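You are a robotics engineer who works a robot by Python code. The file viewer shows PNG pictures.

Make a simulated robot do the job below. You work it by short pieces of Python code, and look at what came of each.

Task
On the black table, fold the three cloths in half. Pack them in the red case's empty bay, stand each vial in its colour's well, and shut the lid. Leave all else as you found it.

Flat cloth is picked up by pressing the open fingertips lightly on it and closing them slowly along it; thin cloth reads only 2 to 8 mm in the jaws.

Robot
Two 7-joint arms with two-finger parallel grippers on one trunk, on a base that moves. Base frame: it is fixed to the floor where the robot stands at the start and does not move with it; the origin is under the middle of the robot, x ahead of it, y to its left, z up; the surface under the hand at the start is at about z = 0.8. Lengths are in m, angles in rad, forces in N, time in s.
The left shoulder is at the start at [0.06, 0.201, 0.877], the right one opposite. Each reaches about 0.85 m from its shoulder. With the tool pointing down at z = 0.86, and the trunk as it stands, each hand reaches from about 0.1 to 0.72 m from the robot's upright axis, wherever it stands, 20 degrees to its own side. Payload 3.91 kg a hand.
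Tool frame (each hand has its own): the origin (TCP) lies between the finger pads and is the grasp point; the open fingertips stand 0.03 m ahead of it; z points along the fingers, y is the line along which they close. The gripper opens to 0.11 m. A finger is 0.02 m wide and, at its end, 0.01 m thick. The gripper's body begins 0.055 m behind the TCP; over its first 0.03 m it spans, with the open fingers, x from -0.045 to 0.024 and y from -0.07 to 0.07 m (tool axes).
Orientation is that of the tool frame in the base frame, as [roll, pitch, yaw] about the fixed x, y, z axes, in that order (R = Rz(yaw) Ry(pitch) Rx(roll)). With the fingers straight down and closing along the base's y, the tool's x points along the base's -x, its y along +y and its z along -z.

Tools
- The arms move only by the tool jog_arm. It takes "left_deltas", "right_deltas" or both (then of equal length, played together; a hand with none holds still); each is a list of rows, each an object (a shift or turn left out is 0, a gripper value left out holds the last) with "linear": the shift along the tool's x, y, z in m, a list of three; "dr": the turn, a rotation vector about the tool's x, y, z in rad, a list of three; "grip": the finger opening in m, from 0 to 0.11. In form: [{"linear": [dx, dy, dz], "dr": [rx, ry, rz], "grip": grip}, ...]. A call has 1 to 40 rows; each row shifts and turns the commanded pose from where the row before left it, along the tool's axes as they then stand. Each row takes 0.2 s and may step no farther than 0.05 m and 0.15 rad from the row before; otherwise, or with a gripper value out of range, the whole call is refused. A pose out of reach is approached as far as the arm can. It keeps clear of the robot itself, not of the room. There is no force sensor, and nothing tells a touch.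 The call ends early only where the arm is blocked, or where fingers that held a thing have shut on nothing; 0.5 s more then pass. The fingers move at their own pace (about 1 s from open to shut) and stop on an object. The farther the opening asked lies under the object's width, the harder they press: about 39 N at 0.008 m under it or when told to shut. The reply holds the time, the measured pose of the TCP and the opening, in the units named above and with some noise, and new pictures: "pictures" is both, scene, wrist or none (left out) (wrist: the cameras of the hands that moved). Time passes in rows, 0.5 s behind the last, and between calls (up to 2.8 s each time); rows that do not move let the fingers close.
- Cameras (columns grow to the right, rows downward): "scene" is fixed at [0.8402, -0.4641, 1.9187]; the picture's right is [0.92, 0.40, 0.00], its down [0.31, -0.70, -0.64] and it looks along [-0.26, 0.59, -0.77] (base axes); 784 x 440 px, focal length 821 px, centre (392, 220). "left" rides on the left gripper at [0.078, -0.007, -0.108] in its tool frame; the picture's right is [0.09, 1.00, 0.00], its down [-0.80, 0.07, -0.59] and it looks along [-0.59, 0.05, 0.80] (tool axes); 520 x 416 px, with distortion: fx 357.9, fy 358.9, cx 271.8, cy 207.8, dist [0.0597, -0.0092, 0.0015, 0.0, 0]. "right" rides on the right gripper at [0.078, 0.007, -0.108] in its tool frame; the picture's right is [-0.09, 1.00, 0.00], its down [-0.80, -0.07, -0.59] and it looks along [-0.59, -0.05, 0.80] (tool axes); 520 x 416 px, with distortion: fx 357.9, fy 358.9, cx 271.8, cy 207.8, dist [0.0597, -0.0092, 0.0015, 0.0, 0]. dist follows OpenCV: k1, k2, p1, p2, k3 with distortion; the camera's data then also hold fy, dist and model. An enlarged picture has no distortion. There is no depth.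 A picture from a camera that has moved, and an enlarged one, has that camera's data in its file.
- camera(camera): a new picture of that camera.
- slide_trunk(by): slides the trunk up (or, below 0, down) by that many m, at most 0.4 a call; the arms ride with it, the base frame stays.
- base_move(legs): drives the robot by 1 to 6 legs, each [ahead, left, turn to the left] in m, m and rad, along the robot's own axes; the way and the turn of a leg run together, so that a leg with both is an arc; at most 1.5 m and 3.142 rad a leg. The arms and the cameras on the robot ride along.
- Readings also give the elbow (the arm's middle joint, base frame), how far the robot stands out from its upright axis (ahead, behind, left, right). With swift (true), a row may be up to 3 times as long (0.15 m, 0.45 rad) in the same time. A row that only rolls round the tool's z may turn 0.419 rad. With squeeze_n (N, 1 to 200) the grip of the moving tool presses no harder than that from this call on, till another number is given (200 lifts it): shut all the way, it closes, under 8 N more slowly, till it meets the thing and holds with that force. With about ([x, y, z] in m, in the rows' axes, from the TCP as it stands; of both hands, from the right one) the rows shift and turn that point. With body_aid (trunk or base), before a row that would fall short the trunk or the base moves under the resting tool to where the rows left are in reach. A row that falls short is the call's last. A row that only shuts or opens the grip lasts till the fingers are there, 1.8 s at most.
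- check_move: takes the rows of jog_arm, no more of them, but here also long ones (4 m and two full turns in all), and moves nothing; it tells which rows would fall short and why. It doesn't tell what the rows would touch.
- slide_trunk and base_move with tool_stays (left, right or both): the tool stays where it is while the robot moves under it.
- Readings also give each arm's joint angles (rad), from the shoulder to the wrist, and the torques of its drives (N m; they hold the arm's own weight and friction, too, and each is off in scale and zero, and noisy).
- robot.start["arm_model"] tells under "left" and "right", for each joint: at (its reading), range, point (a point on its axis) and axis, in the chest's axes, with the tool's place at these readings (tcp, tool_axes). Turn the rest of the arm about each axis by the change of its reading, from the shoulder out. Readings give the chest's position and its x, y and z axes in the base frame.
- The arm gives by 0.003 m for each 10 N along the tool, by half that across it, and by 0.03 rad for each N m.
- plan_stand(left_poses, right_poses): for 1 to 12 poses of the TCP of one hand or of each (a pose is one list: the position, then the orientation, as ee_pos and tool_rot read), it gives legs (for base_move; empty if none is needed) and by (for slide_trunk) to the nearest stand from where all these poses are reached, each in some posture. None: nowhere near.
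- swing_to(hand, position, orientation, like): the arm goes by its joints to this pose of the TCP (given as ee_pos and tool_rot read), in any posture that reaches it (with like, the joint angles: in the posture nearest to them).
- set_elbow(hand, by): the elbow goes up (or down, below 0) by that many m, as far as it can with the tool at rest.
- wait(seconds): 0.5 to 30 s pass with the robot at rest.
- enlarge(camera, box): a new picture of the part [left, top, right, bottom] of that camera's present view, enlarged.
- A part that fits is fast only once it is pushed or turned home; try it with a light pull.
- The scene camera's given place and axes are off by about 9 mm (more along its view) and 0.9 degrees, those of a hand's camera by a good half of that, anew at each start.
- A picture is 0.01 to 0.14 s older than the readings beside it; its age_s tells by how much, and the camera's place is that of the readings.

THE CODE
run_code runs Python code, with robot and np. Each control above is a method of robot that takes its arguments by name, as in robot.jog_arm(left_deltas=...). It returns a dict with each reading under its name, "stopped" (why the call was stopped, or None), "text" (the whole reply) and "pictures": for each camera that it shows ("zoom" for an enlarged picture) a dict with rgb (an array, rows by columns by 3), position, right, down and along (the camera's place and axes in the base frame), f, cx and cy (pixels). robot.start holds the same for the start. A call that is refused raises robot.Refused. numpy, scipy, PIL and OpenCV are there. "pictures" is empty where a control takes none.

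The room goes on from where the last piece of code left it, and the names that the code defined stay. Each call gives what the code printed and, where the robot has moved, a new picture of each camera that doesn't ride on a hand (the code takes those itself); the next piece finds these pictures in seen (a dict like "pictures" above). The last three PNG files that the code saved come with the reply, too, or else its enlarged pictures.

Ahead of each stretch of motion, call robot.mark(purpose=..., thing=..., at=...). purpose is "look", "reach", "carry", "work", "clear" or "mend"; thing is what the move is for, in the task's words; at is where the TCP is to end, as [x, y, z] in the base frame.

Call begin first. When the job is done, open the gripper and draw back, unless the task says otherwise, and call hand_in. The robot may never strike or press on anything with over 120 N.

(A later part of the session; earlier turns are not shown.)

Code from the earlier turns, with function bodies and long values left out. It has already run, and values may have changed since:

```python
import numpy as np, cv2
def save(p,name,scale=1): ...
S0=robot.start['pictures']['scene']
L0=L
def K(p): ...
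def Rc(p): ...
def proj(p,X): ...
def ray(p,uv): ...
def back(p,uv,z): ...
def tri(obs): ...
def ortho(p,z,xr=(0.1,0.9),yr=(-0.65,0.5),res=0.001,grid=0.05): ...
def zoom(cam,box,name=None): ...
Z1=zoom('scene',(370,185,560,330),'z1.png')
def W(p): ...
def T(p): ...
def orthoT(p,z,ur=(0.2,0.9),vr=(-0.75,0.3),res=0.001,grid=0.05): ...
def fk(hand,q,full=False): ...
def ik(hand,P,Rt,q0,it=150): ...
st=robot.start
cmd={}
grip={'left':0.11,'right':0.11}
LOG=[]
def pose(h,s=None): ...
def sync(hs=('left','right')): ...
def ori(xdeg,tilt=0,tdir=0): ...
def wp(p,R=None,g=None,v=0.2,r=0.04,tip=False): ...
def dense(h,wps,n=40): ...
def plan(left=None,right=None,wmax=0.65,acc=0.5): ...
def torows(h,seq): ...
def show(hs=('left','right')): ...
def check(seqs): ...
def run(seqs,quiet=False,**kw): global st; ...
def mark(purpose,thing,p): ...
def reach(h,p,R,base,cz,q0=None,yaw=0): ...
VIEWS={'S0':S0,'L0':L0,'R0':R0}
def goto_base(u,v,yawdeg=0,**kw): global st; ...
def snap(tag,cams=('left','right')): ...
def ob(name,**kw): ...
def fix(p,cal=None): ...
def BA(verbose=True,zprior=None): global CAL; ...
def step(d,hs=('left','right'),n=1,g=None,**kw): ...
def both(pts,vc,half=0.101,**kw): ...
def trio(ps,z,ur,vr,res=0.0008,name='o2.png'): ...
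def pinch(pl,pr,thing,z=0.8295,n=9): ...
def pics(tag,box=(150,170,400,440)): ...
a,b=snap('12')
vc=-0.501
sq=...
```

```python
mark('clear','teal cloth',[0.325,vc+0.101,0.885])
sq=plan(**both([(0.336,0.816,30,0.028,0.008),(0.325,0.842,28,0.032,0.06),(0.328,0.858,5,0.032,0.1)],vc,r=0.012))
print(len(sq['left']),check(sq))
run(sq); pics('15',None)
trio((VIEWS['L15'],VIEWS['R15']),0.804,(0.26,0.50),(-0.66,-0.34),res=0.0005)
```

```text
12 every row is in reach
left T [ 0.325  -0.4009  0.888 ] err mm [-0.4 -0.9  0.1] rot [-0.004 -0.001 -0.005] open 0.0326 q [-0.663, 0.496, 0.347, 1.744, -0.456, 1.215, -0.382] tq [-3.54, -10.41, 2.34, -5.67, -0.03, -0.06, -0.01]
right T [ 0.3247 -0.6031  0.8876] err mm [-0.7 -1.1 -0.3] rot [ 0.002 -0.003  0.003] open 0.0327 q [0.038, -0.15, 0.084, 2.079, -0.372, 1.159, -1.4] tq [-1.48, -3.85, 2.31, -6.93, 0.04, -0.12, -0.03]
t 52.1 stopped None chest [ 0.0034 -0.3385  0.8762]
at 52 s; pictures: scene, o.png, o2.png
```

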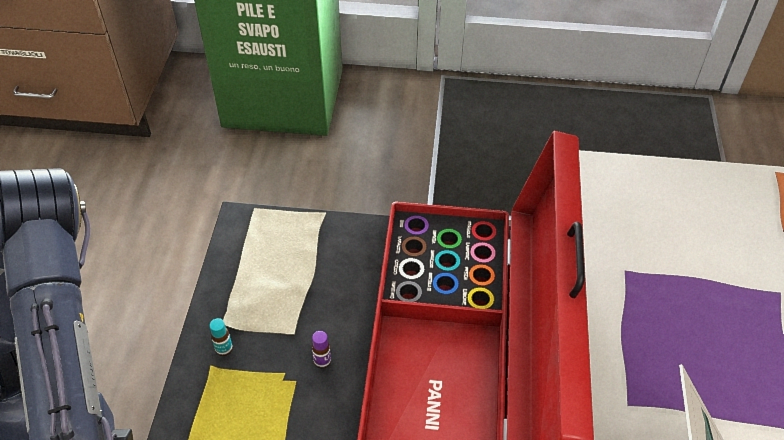

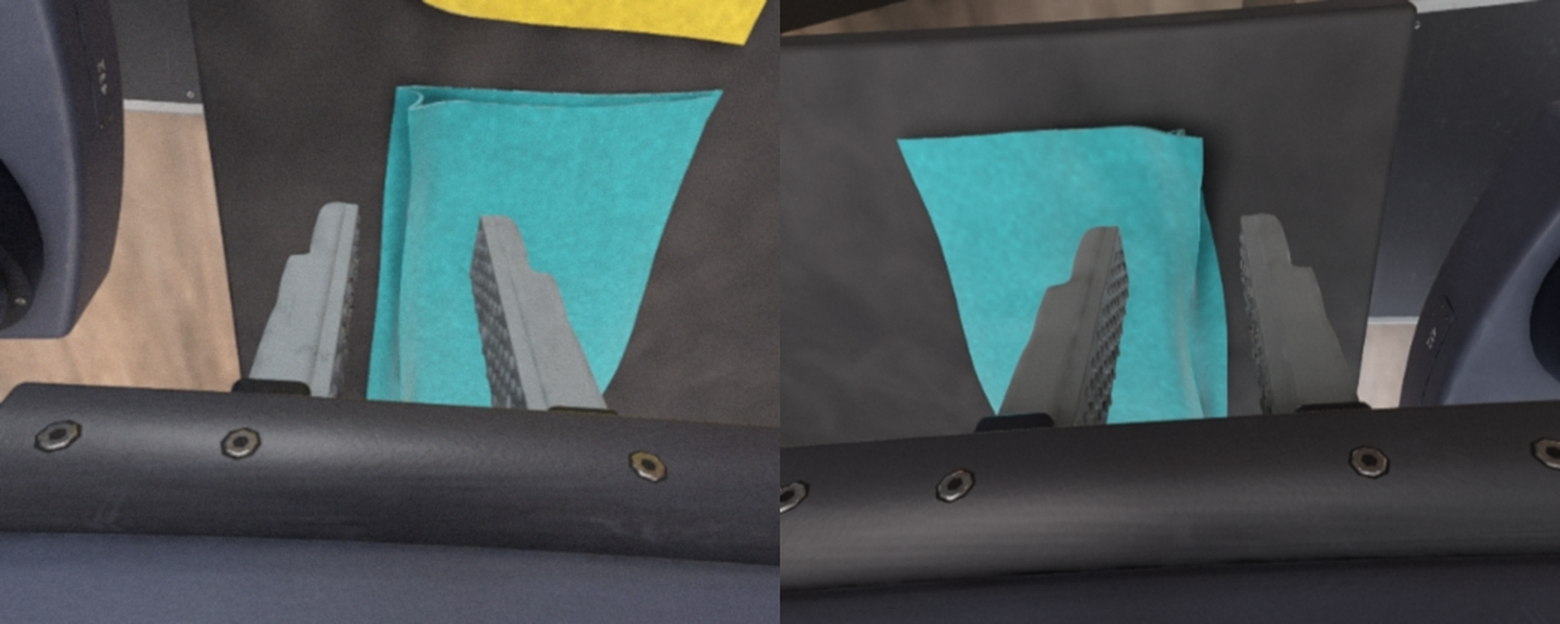

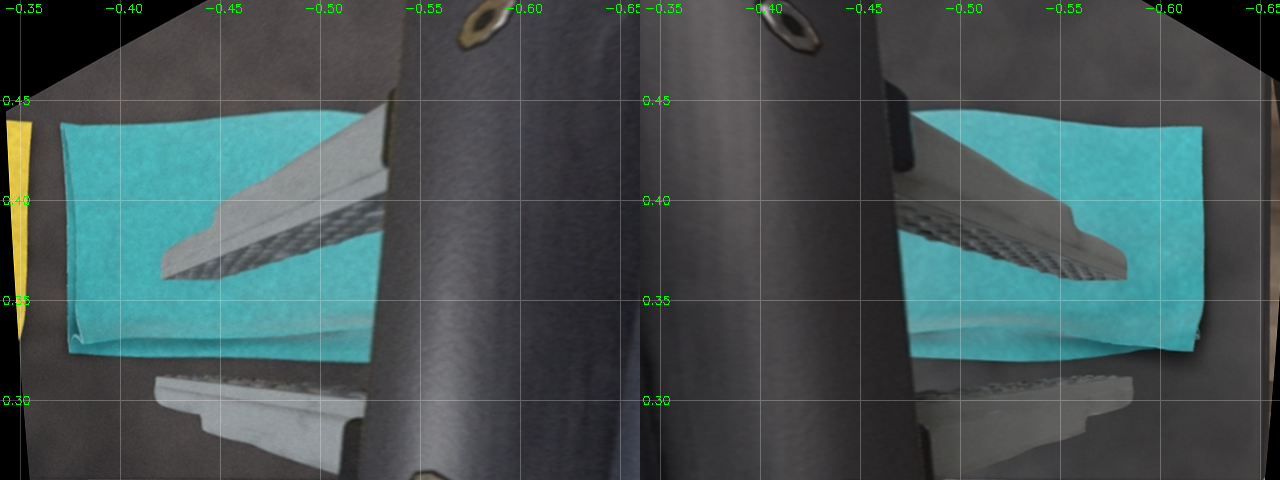

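```python
def crease_down(ul,vl,ur,vr,thing,b=0.024,w=0.032,z=0.7995):
    o={}
    for h,s,u,v in (('left',1,ul,vl),('right',-1,ur,vr)):
        R=ori(90*s,5); c=u+b-w/2
        o[h]=[wp([c,v,z+0.016],R,w,v=0.15,r=0.005,tip=True),wp([c,v,z],R,v=0.025,tip=True)]
    mark('reach',thing,T(o['left'][-1]['P'])); return o
def crease_close(shift={'left':0.013,'right':0.013},n=7):
    o={}
    for h in ('left','right'):
        P,R=cmd[h]; o[h]=[(P+W([shift[h]*np.clip(i/(n-1),0,1),0,0]),R,grip[h]*max(0,1-(i+1)/n)) for i in range(n)]+[(P+W([shift[h],0,0]),R,0.0)]*2
    run(o,squeeze_n=25)
run(plan(**crease_down(0.323,-0.401,0.326,-0.599,'teal cloth')))
pics('16',None); save(np.hstack([VIEWS['L16']['rgb'],VIEWS['R16']['rgb']]),'o0.png',1.5)
crease_close()
pics('17',None)
trio((VIEWS['L17'],VIEWS['R17']),0.804,(0.26,0.50),(-0.66,-0.34),res=0.0005)
```

```text
left T [ 0.3279 -0.4017  0.8322] err mm [-0.5 -0.7  2.8] rot [-0.005 -0.001 -0.005] open 0.0327 q [-0.651, 0.574, 0.311, 1.834, -0.515, 1.052, -0.335] tq [-2.33, -8.46, 1.33, -4.37, -0.19, -0.04, -0.07]
right T [ 0.3302 -0.6007  0.8322] err mm [-1.2 -1.7  2.8] rot [ 0.    -0.003  0.003] open 0.0326 q [0.066, -0.049, 0.051, 2.182, -0.428, 0.953, -1.361] tq [-1.27, -2.08, 1.84, -4.07, 0.05, 0.03, -0.14]
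t 53.6 stopped None chest [ 0.0029 -0.3383  0.8767]
left T [ 0.339  -0.4029  0.8321] err mm [-2.3 -1.9  2.7] rot [ 0.     0.004 -0.005] open 0.0029 q [-0.637, 0.597, 0.305, 1.796, -0.517, 1.07, -0.363] tq [-2.05, -9.41, 0.68, -4.72, -0.83, -0.18, -0.04]
right T [ 0.3428 -0.6005  0.8331] err mm [-1.6 -1.5  3.7] rot [-0.     0.004  0.005] open 0.0027 q [0.065, -0.005, 0.052, 2.136, -0.428, 0.963, -1.363] tq [-1.31, -2.1, 0.94, -4.46, -0.15, -0.95, 0.0]
t 56.2 stopped None chest [ 0.0022 -0.3382  0.8763]
at 56 s; pictures: scene, o0.png, o.png, o2.png
```

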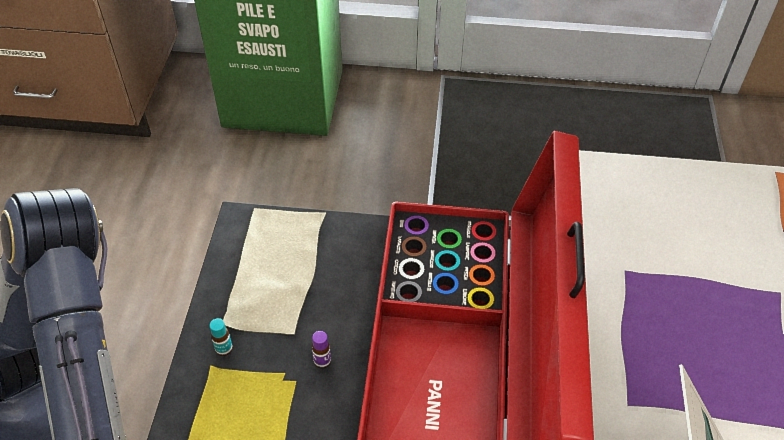

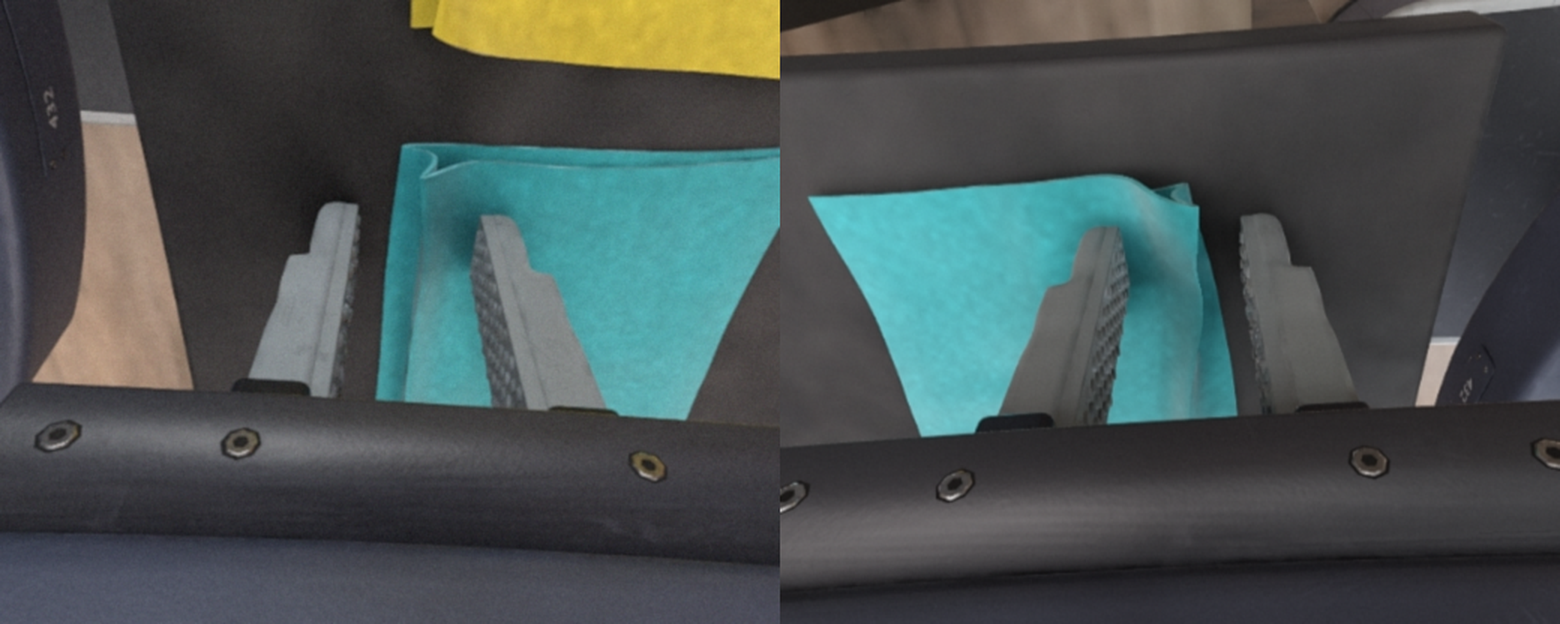

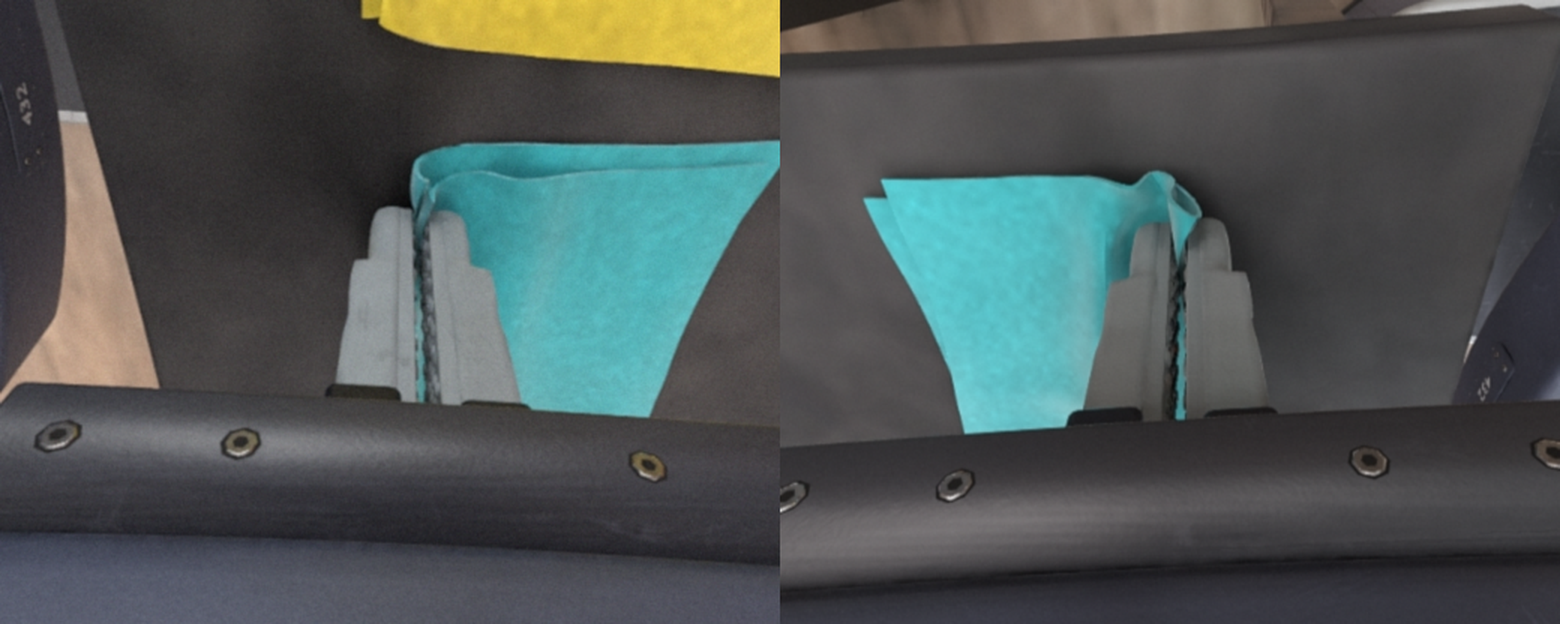

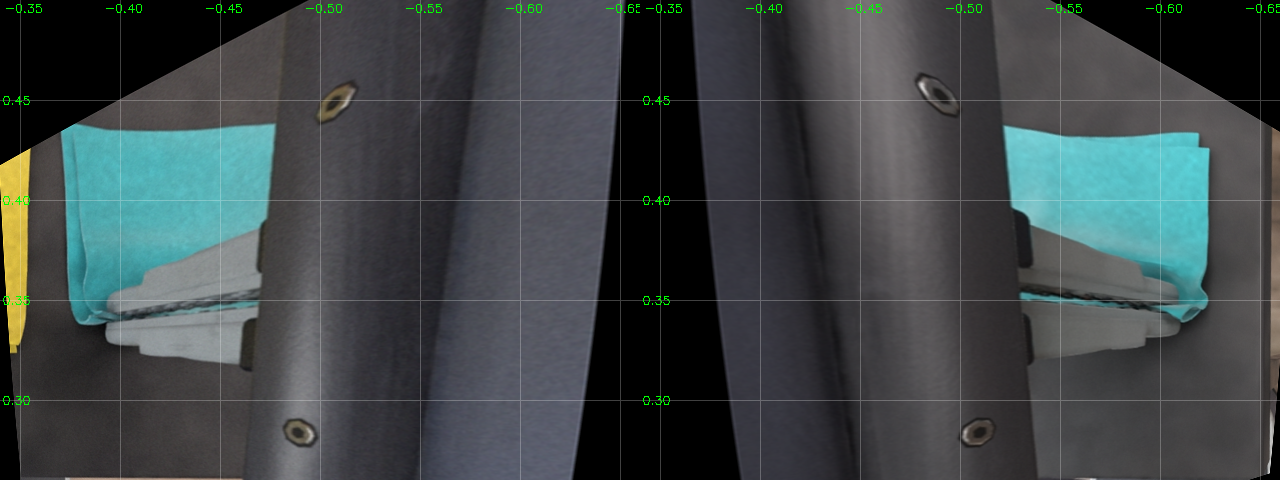

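```python
def onv(p,uv,v):
    o=T(p['position']); d=T(ray(p,uv)[0]); return o+d*(v-o[1])/d[1]
R1=fix(VIEWS['R1']); S0f=fix(S0); L0f=fix(L0)
print('rim NL',T(tri([(S0f,(787/2,406/2)),(L0f,(662/2,283/2))])[0]),'rim FL',T(tri([(S0f,(1017/2,424/2)),(L0f,(690/2,527/2))])[0]))
for nm,uv,z in [('inner NR rim',(377,350),0.849),('outer NR rim',(366,345),0.849),('inner FR rim',(430,562),0.849),('inner FL rim',(820,537),0.849),('floor FR',(440,523),0.805),('floor FL',(805,503),0.805)]:
    print(nm,T(back(R1,np.array(uv)/2,z)))
print('divider',T(back(fix(Z1),(140,353),0.845)),T(back(fix(Z1),(505,385),0.845)))
for uv in [(1108,263),(1157,272),(1026,418)]: print('lid',onv(S0f,np.array(uv)/2,0.221))
save(orthoT(R1,0.849,(0.53,0.82),(-0.32,0.10),0.0005),'o.png')
for cz in (0.977,1.0):
  for u,z,tl in [(0.738,0.925,25),(0.63,0.816,22),(0.335,0.80,5)]:
    for h,s in (('left',1),('right',-1)):
        R=ori(90*s,tl); p=np.array([u,-0.12+0.1*s,z])-T(R[:,2])*0.03
        print(cz,u,h,*reach(h,p,R,(0.0,-0.1),cz,st[h+'_joint angles']))
```

```text
rim NL [0.5724 0.2246 0.8465] rim FL [0.7668 0.222  0.8474]
inner NR rim [ 0.5715 -0.2662  0.849 ]
outer NR rim [ 0.5675 -0.2719  0.849 ]
inner FR rim [ 0.7559 -0.2679  0.849 ]
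inner FL rim [0.7534 0.018  0.849 ]
floor FR [ 0.7591 -0.2664  0.805 ]
floor FL [0.7617 0.0212 0.805 ]
divider [0.5729 0.0212 0.845 ] [0.7588 0.0202 0.845 ]
lid [0.8136 0.221  1.0404]
lid [0.8512 0.221  1.0346]
lid [0.7733 0.221  0.8569]
0.977 0.738 left [-0.2169  1.0764  0.204   0.6727 -0.6841  1.1276 -1.1483] 0.00012901398304965885
0.977 0.738 right [-0.1773  1.0218  0.1325  0.7288 -0.5989  1.0842 -1.2203] 0.00011999919852118685
0.977 0.63 left [-0.2009  0.8942  0.1097  1.3813 -0.8061  0.7252 -0.8016] 2.6313775291989567e-05
0.977 0.63 right [-0.1702  0.8464  0.0418  1.4191 -0.7253  0.6719 -0.9139] 0.0001282587629841503
0.977 0.335 left [-0.3654  0.5029  0.1321  2.2247 -0.7327  0.6423 -0.4589] 0.00010652689946137537
0.977 0.335 right [-0.2429  0.4327  0.1345  2.2723 -0.7545  0.6276 -0.5594] 2.3196430313812076e-05
1.0 0.738 left [-0.2018  1.087   0.1989  0.7227 -0.6956  1.0708 -1.124 ] 7.873177303262241e-05
1.0 0.738 right [-0.1647  1.0337  0.1244  0.7761 -0.6063  1.0261 -1.2006] 8.310258521206632e-05
1.0 0.63 left [-0.1963  0.932   0.0917  1.3913 -0.8329  0.677  -0.7711] 3.148383680571585e-05
1.0 0.63 right [-0.1693  0.8851  0.0181  1.4294 -0.7432  0.6192 -0.8894] 0.0001803968205295012
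1.0 0.335 left [-0.385   0.5714  0.0806  2.2372 -0.8042  0.5633 -0.3955] 4.164047888559214e-05
1.0 0.335 right [-0.2705  0.5038  0.0714  2.2852 -0.8319  0.5448 -0.4918] 0.00013433266782360477
at 56 s; pictures: o.png
```

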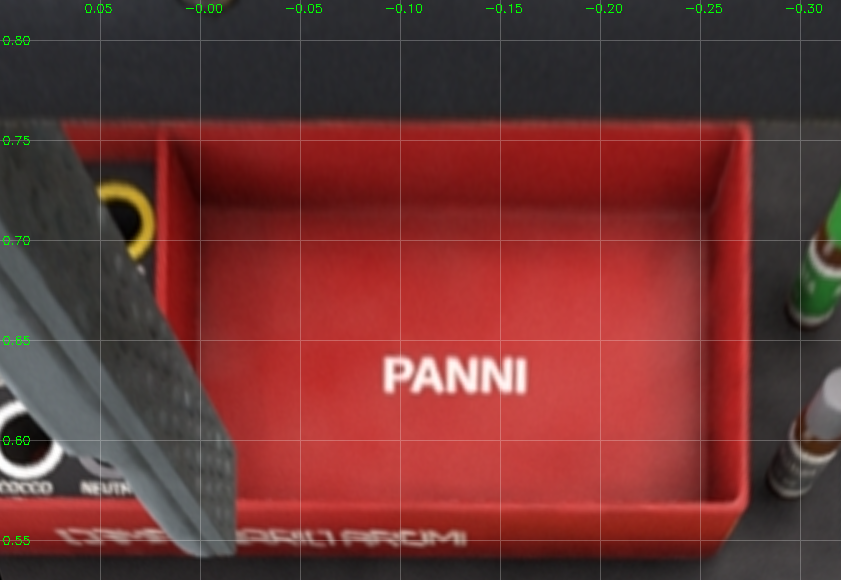

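```python
mark('carry','teal cloth',[0.62,-0.025,0.845])
run(plan(**both([(0.352,0.84,5,None,0.1),(0.385,0.905,8,None,0.12)],-0.5,half=0.0995)))
pics('18',None)
print(st['left_opening'],st['right_opening'])
```

```text
left T [ 0.381  -0.402   0.9345] err mm [ 0.1 -1.5 -0.2] rot [-0.004  0.003 -0.003] open 0.0027 q [-0.639, 0.532, 0.326, 1.52, -0.49, 1.349, -0.497] tq [-3.62, -11.42, 2.3, -6.05, -0.17, 0.02, -0.02]
right T [ 0.3807 -0.6017  0.9341] err mm [-0.1 -2.2 -0.6] rot [0.005 0.003 0.005] open 0.0025 q [0.009, -0.044, 0.106, 1.841, -0.368, 1.255, -1.398] tq [-2.61, -5.57, 2.76, -7.19, -0.09, -0.08, -0.04]
t 58.6 stopped None chest [ 0.0036 -0.3385  0.8762]
0.0027 0.0025
at 59 s; pictures: scene, o.png
```

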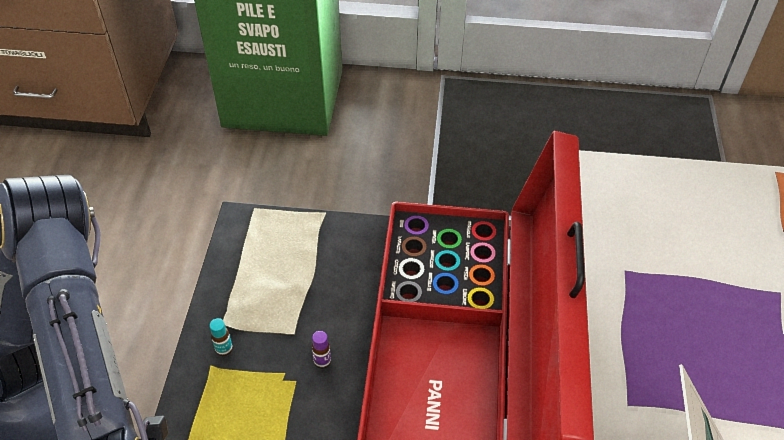

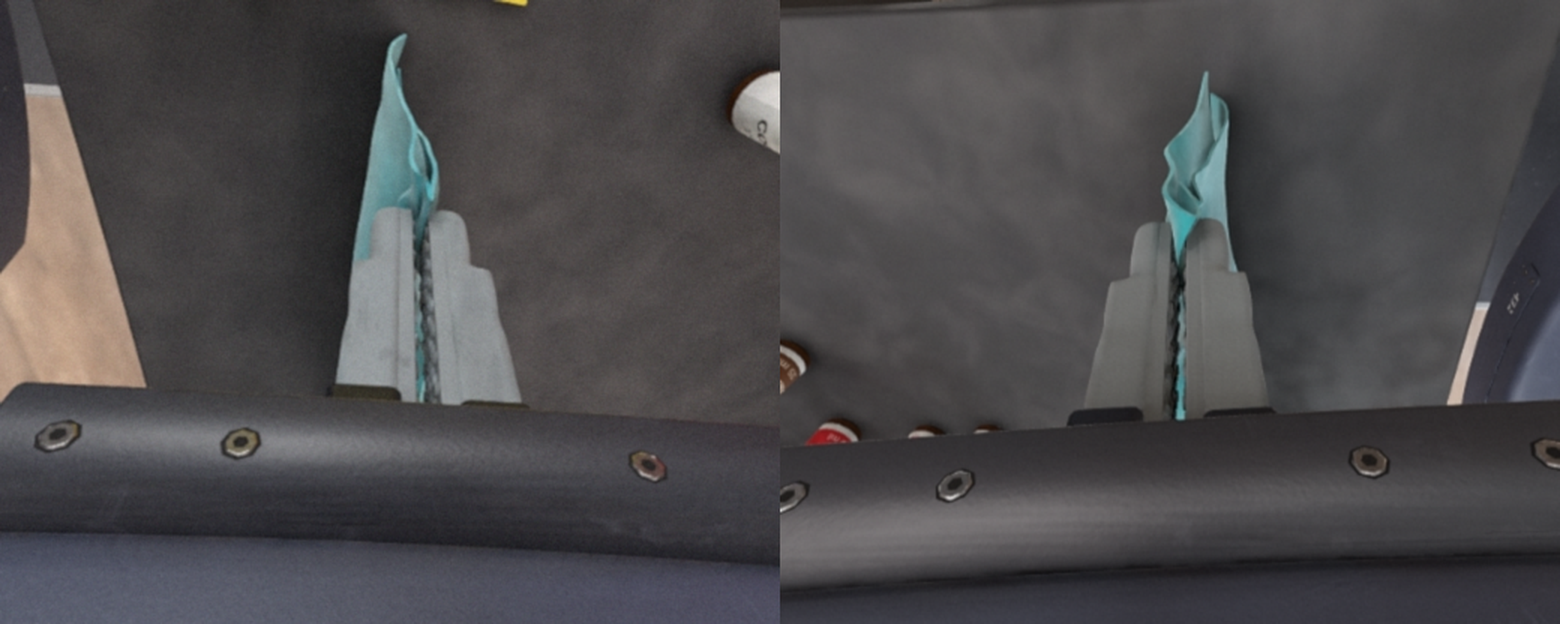

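```python
def trunk(by,**kw):
    global st
    st=robot.slide_trunk(by=by,**kw); LOG.append(st); sync()
trunk(0.10); pics('19',None); save(np.hstack([VIEWS['L19']['rgb'],VIEWS['R19']['rgb']]),'o0.png',1.5)
goto_base(0.0,-0.09); show(); pics('20',None)
VB=-0.124
sq=plan(**both([(0.60,0.995,18,None,0.18,VB-0.01),(0.705,0.975,25,None,0.12)],VB,half=0.0995,r=0.06))
print(len(sq['left']),check(sq))
```

```text
leg [-0.0010162324165082263, 0.24570163999196995, -0.0015673809009923434] base T [ 0.0004 -0.094   0.    ] 0.147100090029356 None [0.43, 0.29, 0.3, 0.38]
left T [ 0.3789 -0.1593  1.034 ] err mm [0. 0. 0.] rot [0. 0. 0.] open 0.0027 q [-0.639, 0.536, 0.333, 1.52, -0.503, 1.353, -0.489] tq [-4.05, -11.2, 2.13, -6.19, -0.25, 0.11, 0.03]
right T [ 0.3789 -0.3581  1.0339] err mm [0. 0. 0.] rot [0. 0. 0.] open 0.0025 q [0.03, -0.044, 0.127, 1.84, -0.368, 1.255, -1.398] tq [-2.25, -5.04, 2.27, -7.37, 0.04, -0.27, -0.13]
t 63.0 stopped None chest [ 0.0018 -0.0949  0.976 ]
12 every row is in reach
at 63 s; pictures: scene, o0.png, o.png
```

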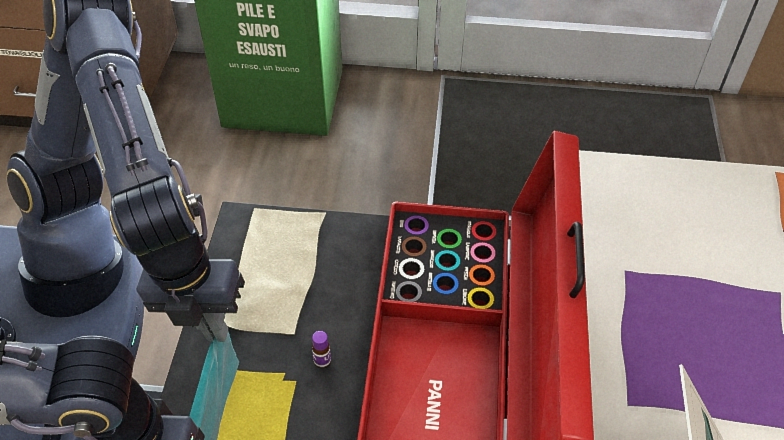

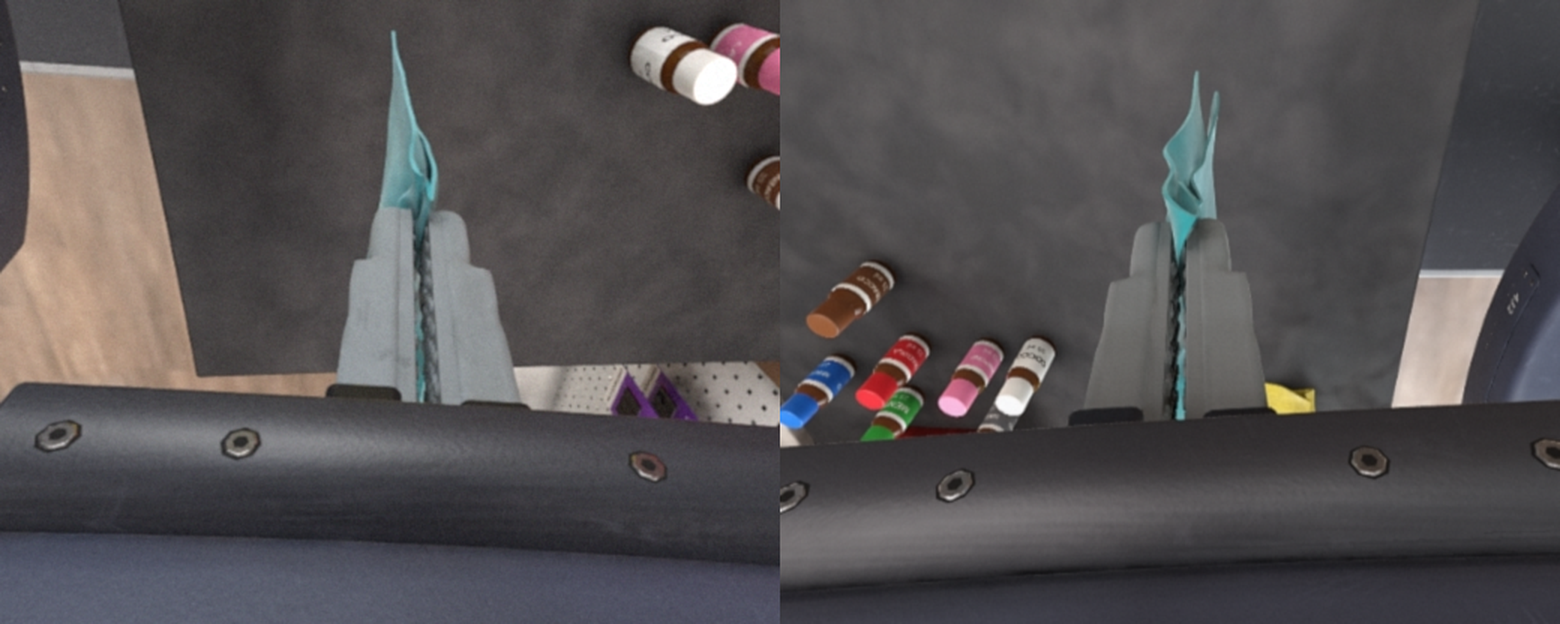

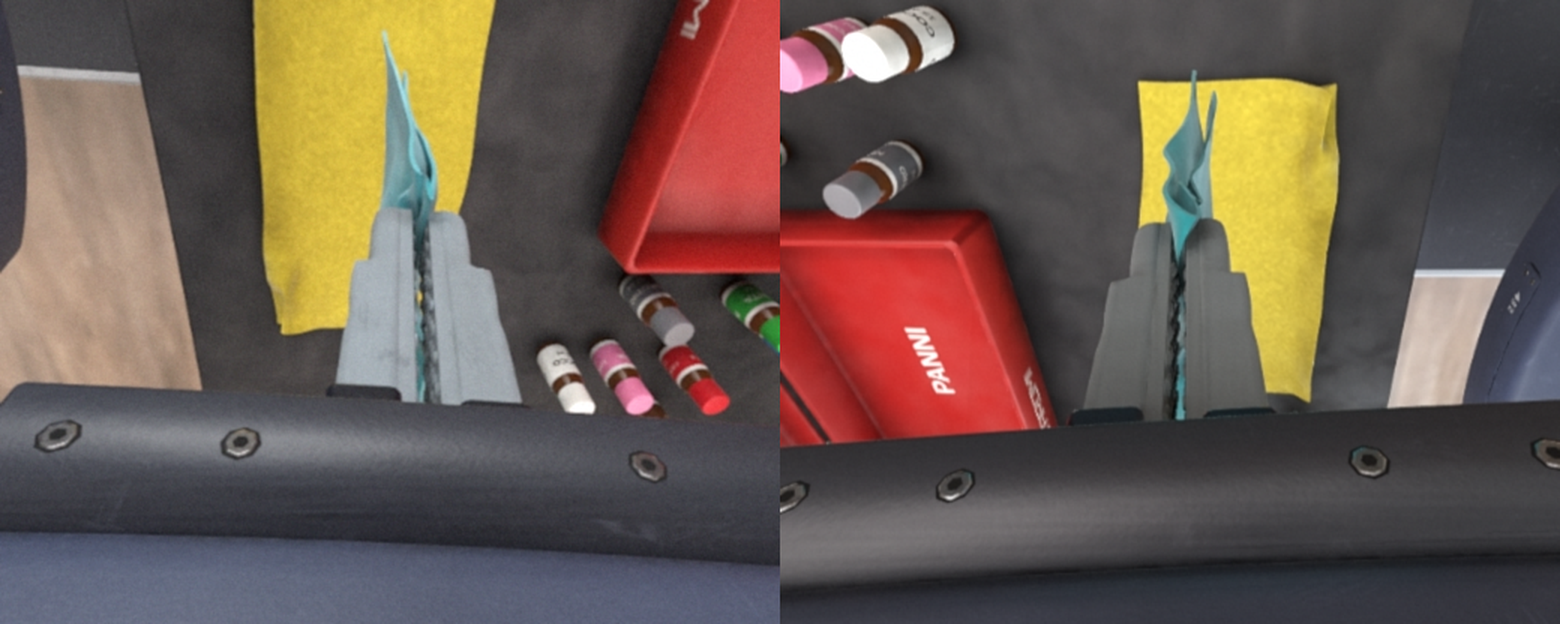

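```python
sq=plan(**both([(0.60,0.997,18,None,0.18,VB-0.008),(0.70,0.975,24,None,0.14),(0.735,0.922,25,None,0.08)],VB,half=0.0995,r=0.05))
print(len(sq['left']),check(sq))
mark('carry','teal cloth',[0.62,-0.025,0.845])
run(sq); pics('21',(330,220,600,440))
```

```text
15 every row is in reach
left T [ 0.7225 -0.0232  0.9489] err mm [ 0.1  1.3 -0.3] rot [0.002 0.002 0.002] open 0.0027 q [-0.243, 1.061, 0.185, 0.712, -0.679, 1.114, -1.117] tq [-7.44, -19.8, 1.82, -6.16, -0.31, -0.35, -0.09]
right T [ 0.7226 -0.2223  0.9494] err mm [0.3 1.2 0.2] rot [-0.007 -0.002 -0.002] open 0.0024 q [-0.154, 0.974, 0.152, 0.808, -0.63, 1.054, -1.199] tq [-7.31, -18.22, 2.3, -7.25, -0.26, -0.41, -0.06]
t 67.0 stopped None chest [ 0.0036 -0.0938  0.9761]
at 68 s; pictures: scene, o.png, z.png
```

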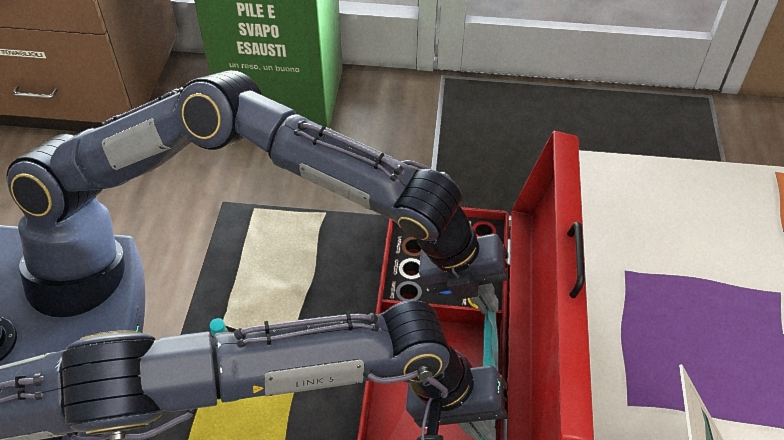

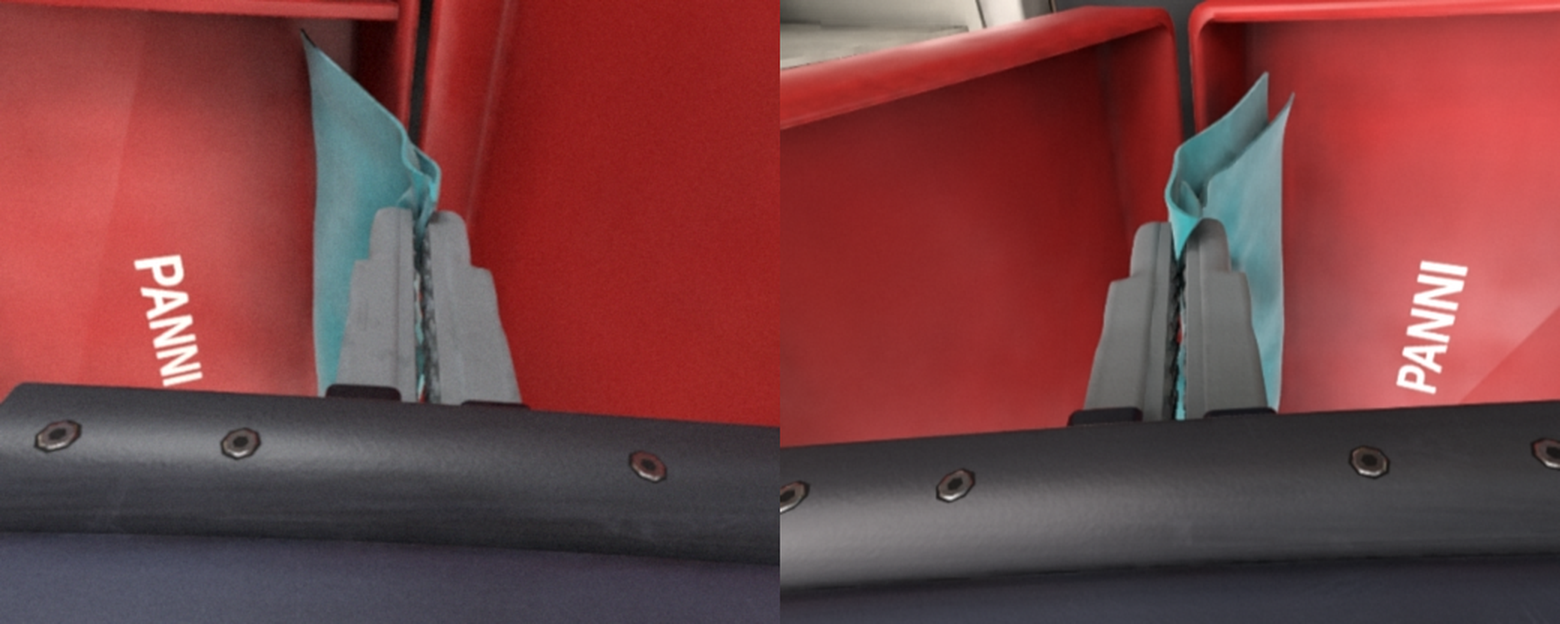

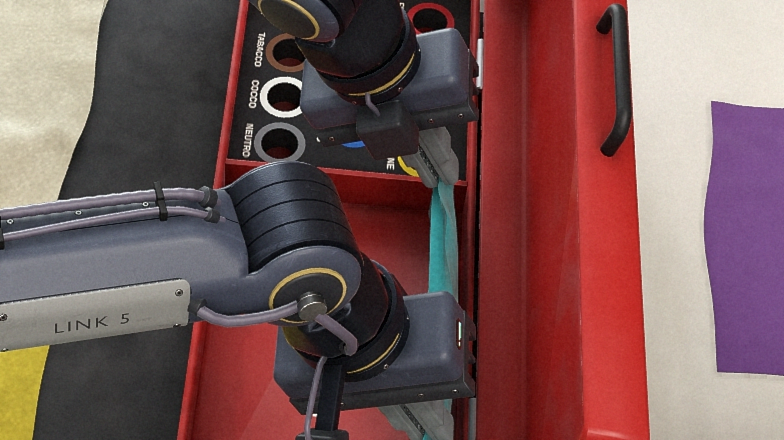

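```python
sq=plan(**both([(0.720,0.898,25,None,0.07),(0.629,0.8145,25,None,0.09)],VB,half=0.0995,r=0.015))
print(len(sq['left']),check(sq))
run(sq); pics('22',(330,220,600,440))
```

```text
10 every row is in reach
left T [ 0.6163 -0.0236  0.8426] err mm [-0.   0.9  0.9] rot [ 0.002 -0.    -0.   ] open 0.0027 q [-0.283, 0.876, 0.026, 1.442, -0.826, 0.639, -0.726] tq [-5.21, -15.41, 2.06, -5.12, -0.12, -0.08, -0.06]
right T [ 0.6166 -0.223   0.8418] err mm [0.2 0.5 0.1] rot [-0.007 -0.002 -0.002] open 0.0024 q [-0.19, 0.803, -0.012, 1.506, -0.782, 0.572, -0.85] tq [-5.61, -14.5, 2.58, -6.51, -0.13, -0.23, -0.13]
t 70.8 stopped None chest [ 0.003  -0.0939  0.9761]
at 71 s; pictures: scene, o.png, z.png
```

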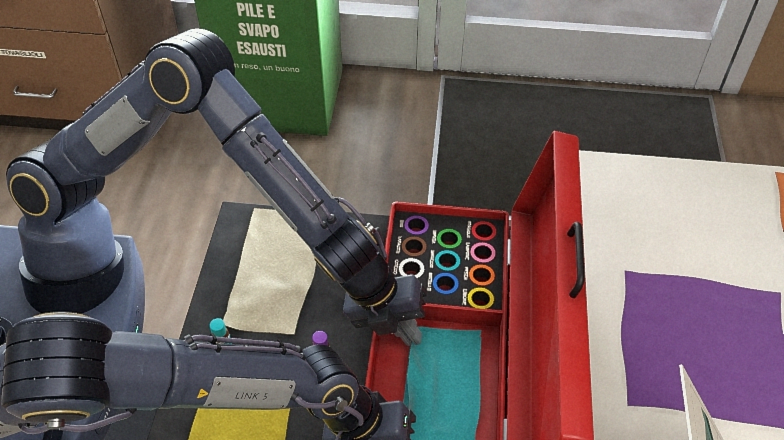

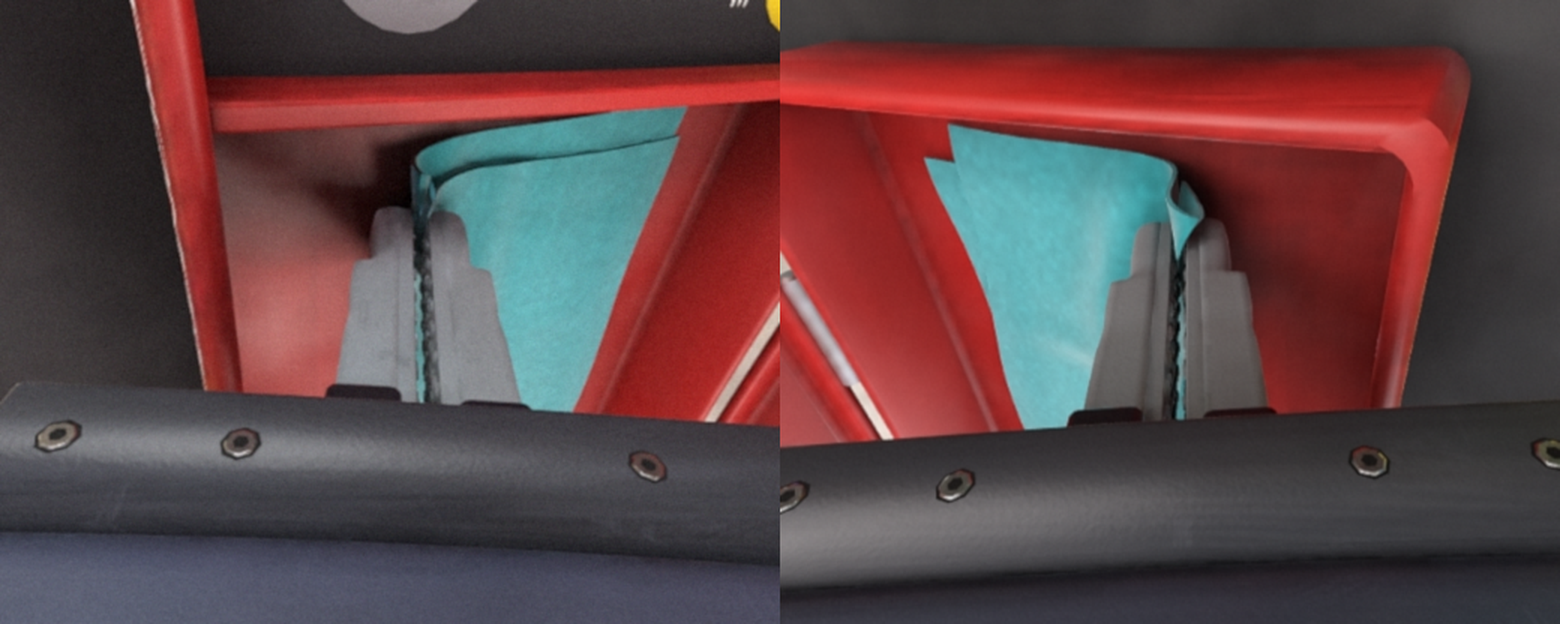

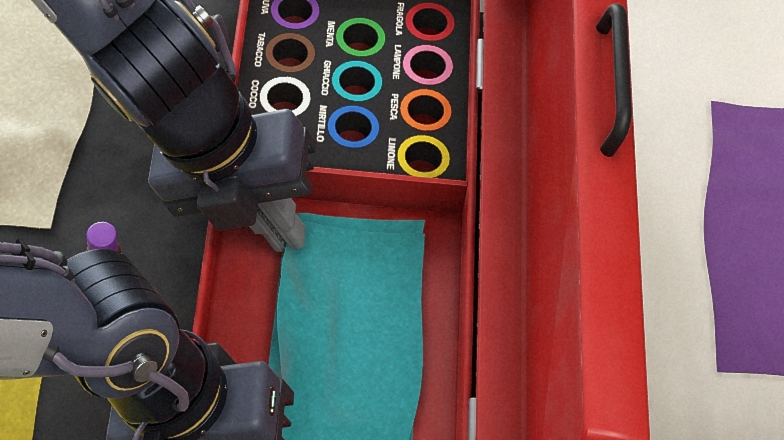

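```python
trio((VIEWS['L11'],VIEWS['R11']),0.804,(0.27,0.49),(-0.38,-0.06),res=0.0005,name='o.png')
trio((VIEWS['L7'],VIEWS['R7']),0.804,(0.27,0.49),(-0.07,0.25),res=0.0005,name='o2.png')
```

```text
at 71 s; pictures: o.png, o2.png
```

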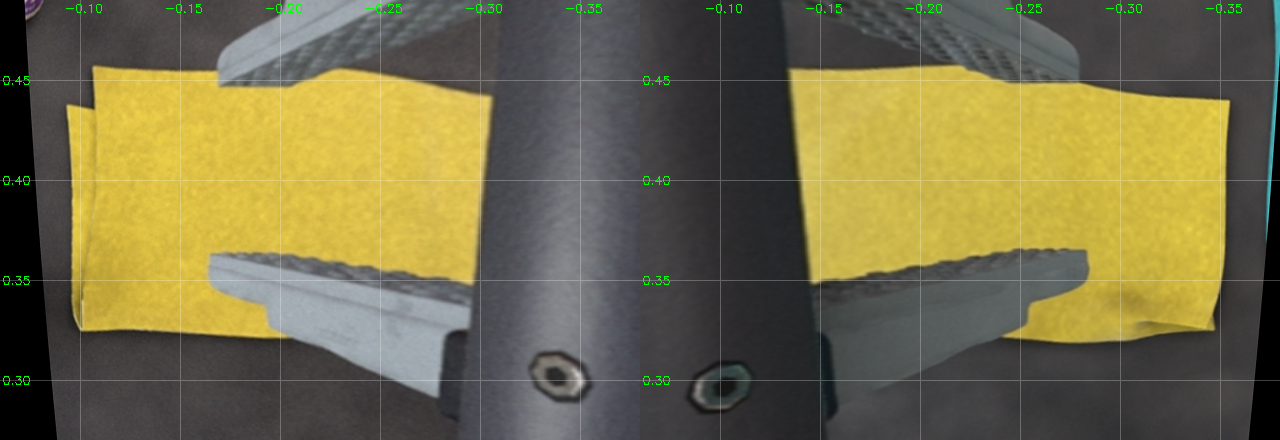

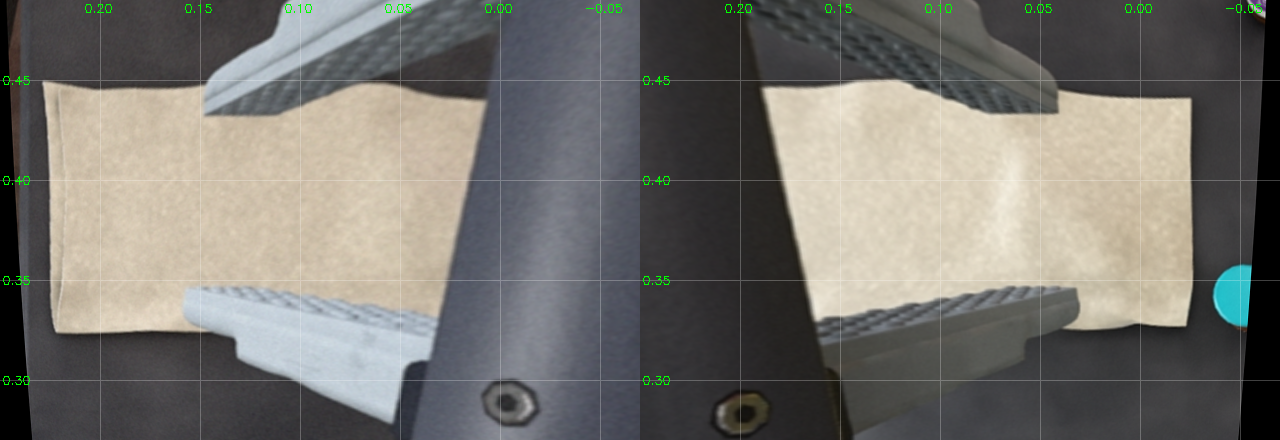

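```python
def release_bay(z0):
    return both([(0.627,z0+0.004,25,0.026,0.008),(0.616,z0+0.034,25,0.03,0.06),(0.60,0.91,20,0.032,0.15)],VB,half=0.0995,r=0.015)
mark('clear','teal cloth',[0.59,-0.025,0.94])
run(plan(**release_bay(0.8145))); pics('23',(330,220,600,440))
```

```text
left T [ 0.5897 -0.0229  0.9383] err mm [-0.   1.6  0.1] rot [-0.002 -0.002 -0.   ] open 0.0327 q [-0.286, 0.709, 0.136, 1.389, -0.675, 0.935, -0.878] tq [-5.96, -15.33, 2.76, -5.91, -0.22, -0.35, 0.0]
right T [ 0.5896 -0.2222  0.9383] err mm [-0.2  1.3  0.1] rot [-0.005 -0.004 -0.002] open 0.0305 q [-0.194, 0.63, 0.101, 1.45, -0.635, 0.892, -0.997] tq [-6.21, -13.14, 2.81, -6.97, -0.17, -0.31, -0.03]
t 73.8 stopped None chest [ 0.0029 -0.0938  0.9761]
at 74 s; pictures: scene, o.png, z.png
```

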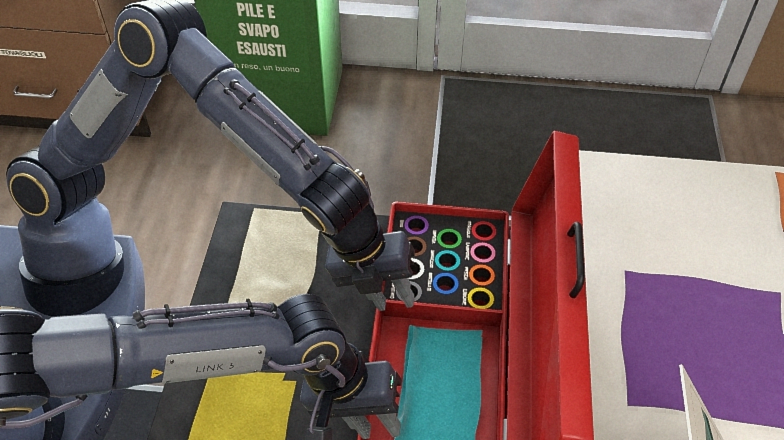

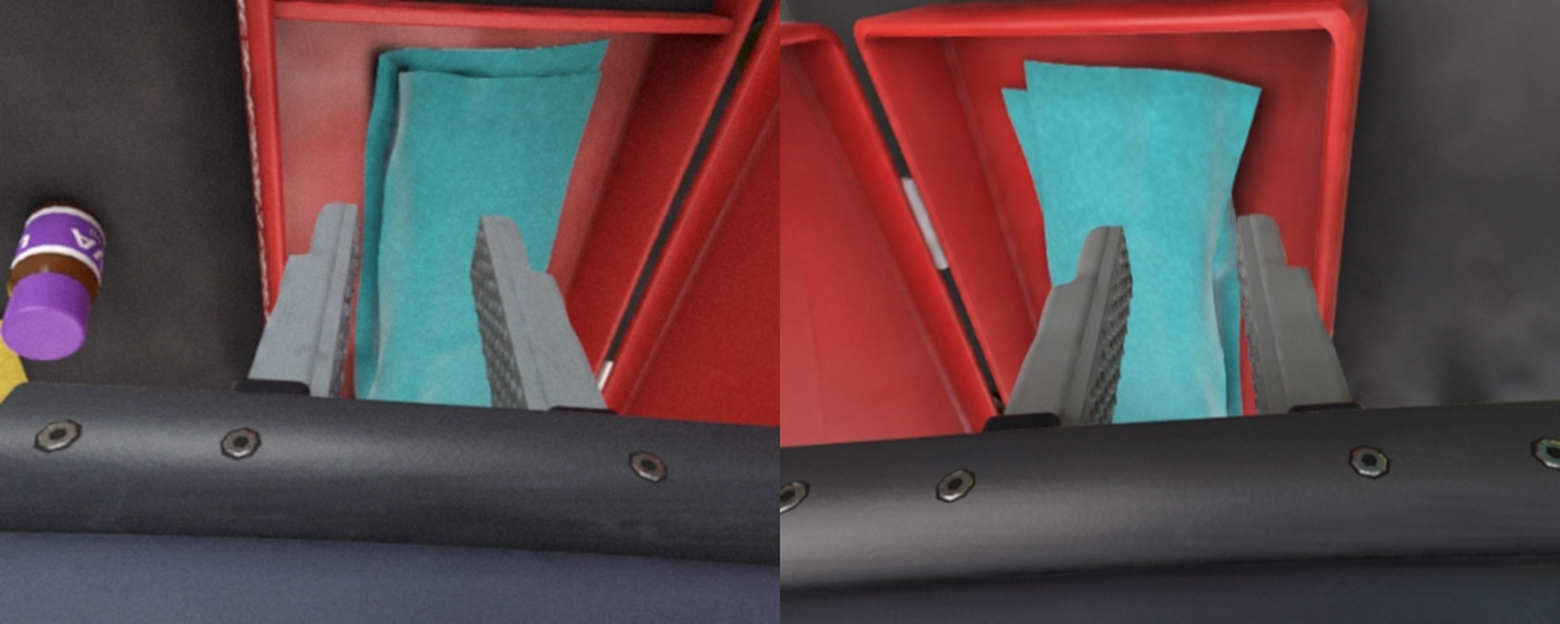

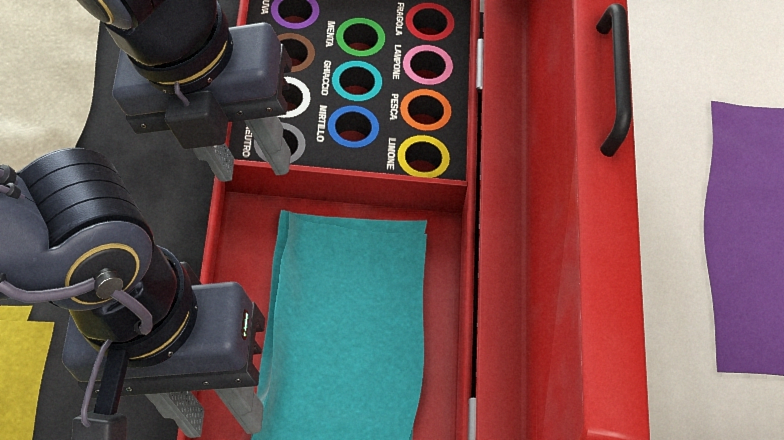

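```python
o={}
for h,s,u,v,b,w in (('left',1,0.326,-0.125,0.028,0.038),('right',-1,0.323,-0.324,0.024,0.032)):
    R=ori(90*s,5); c=u+b-w/2
    o[h]=[wp([0.40,v,0.915],ori(90*s,8),w,v=0.2,r=0.05,tip=True),wp([c,v,0.86],R,w,v=0.15,r=0.025,tip=True),wp([c,v,0.816],R,w,v=0.12,r=0.005,tip=True),wp([c,v,0.7995],R,v=0.025,tip=True)]
sq=plan(**o); print(len(sq['left']),check(sq))
mark('reach','yellow cloth',T(o['left'][-1]['P']))
run(sq); pics('24',(150,300,400,440))
```

```text
15 every row is in reach
left T [ 0.3333 -0.1243  0.8323] err mm [0.9 0.7 2.9] rot [-0. -0. -0.] open 0.0382 q [-0.607, 0.703, 0.183, 2.009, -0.667, 0.74, -0.264] tq [-3.86, -7.51, 2.52, -1.17, 0.59, 0.06, -0.06]
right T [ 0.3284 -0.3233  0.8319] err mm [-0.   0.7  2.5] rot [-0.003  0.002  0.001] open 0.0302 q [0.037, 0.237, 0.016, 2.332, -0.684, 0.583, -1.026] tq [-2.6, -4.18, 2.0, -2.71, 0.41, -0.24, 0.01]
t 77.4 stopped None chest [ 0.0018 -0.0942  0.9763]
at 77 s; pictures: scene, o.png, z.png
```

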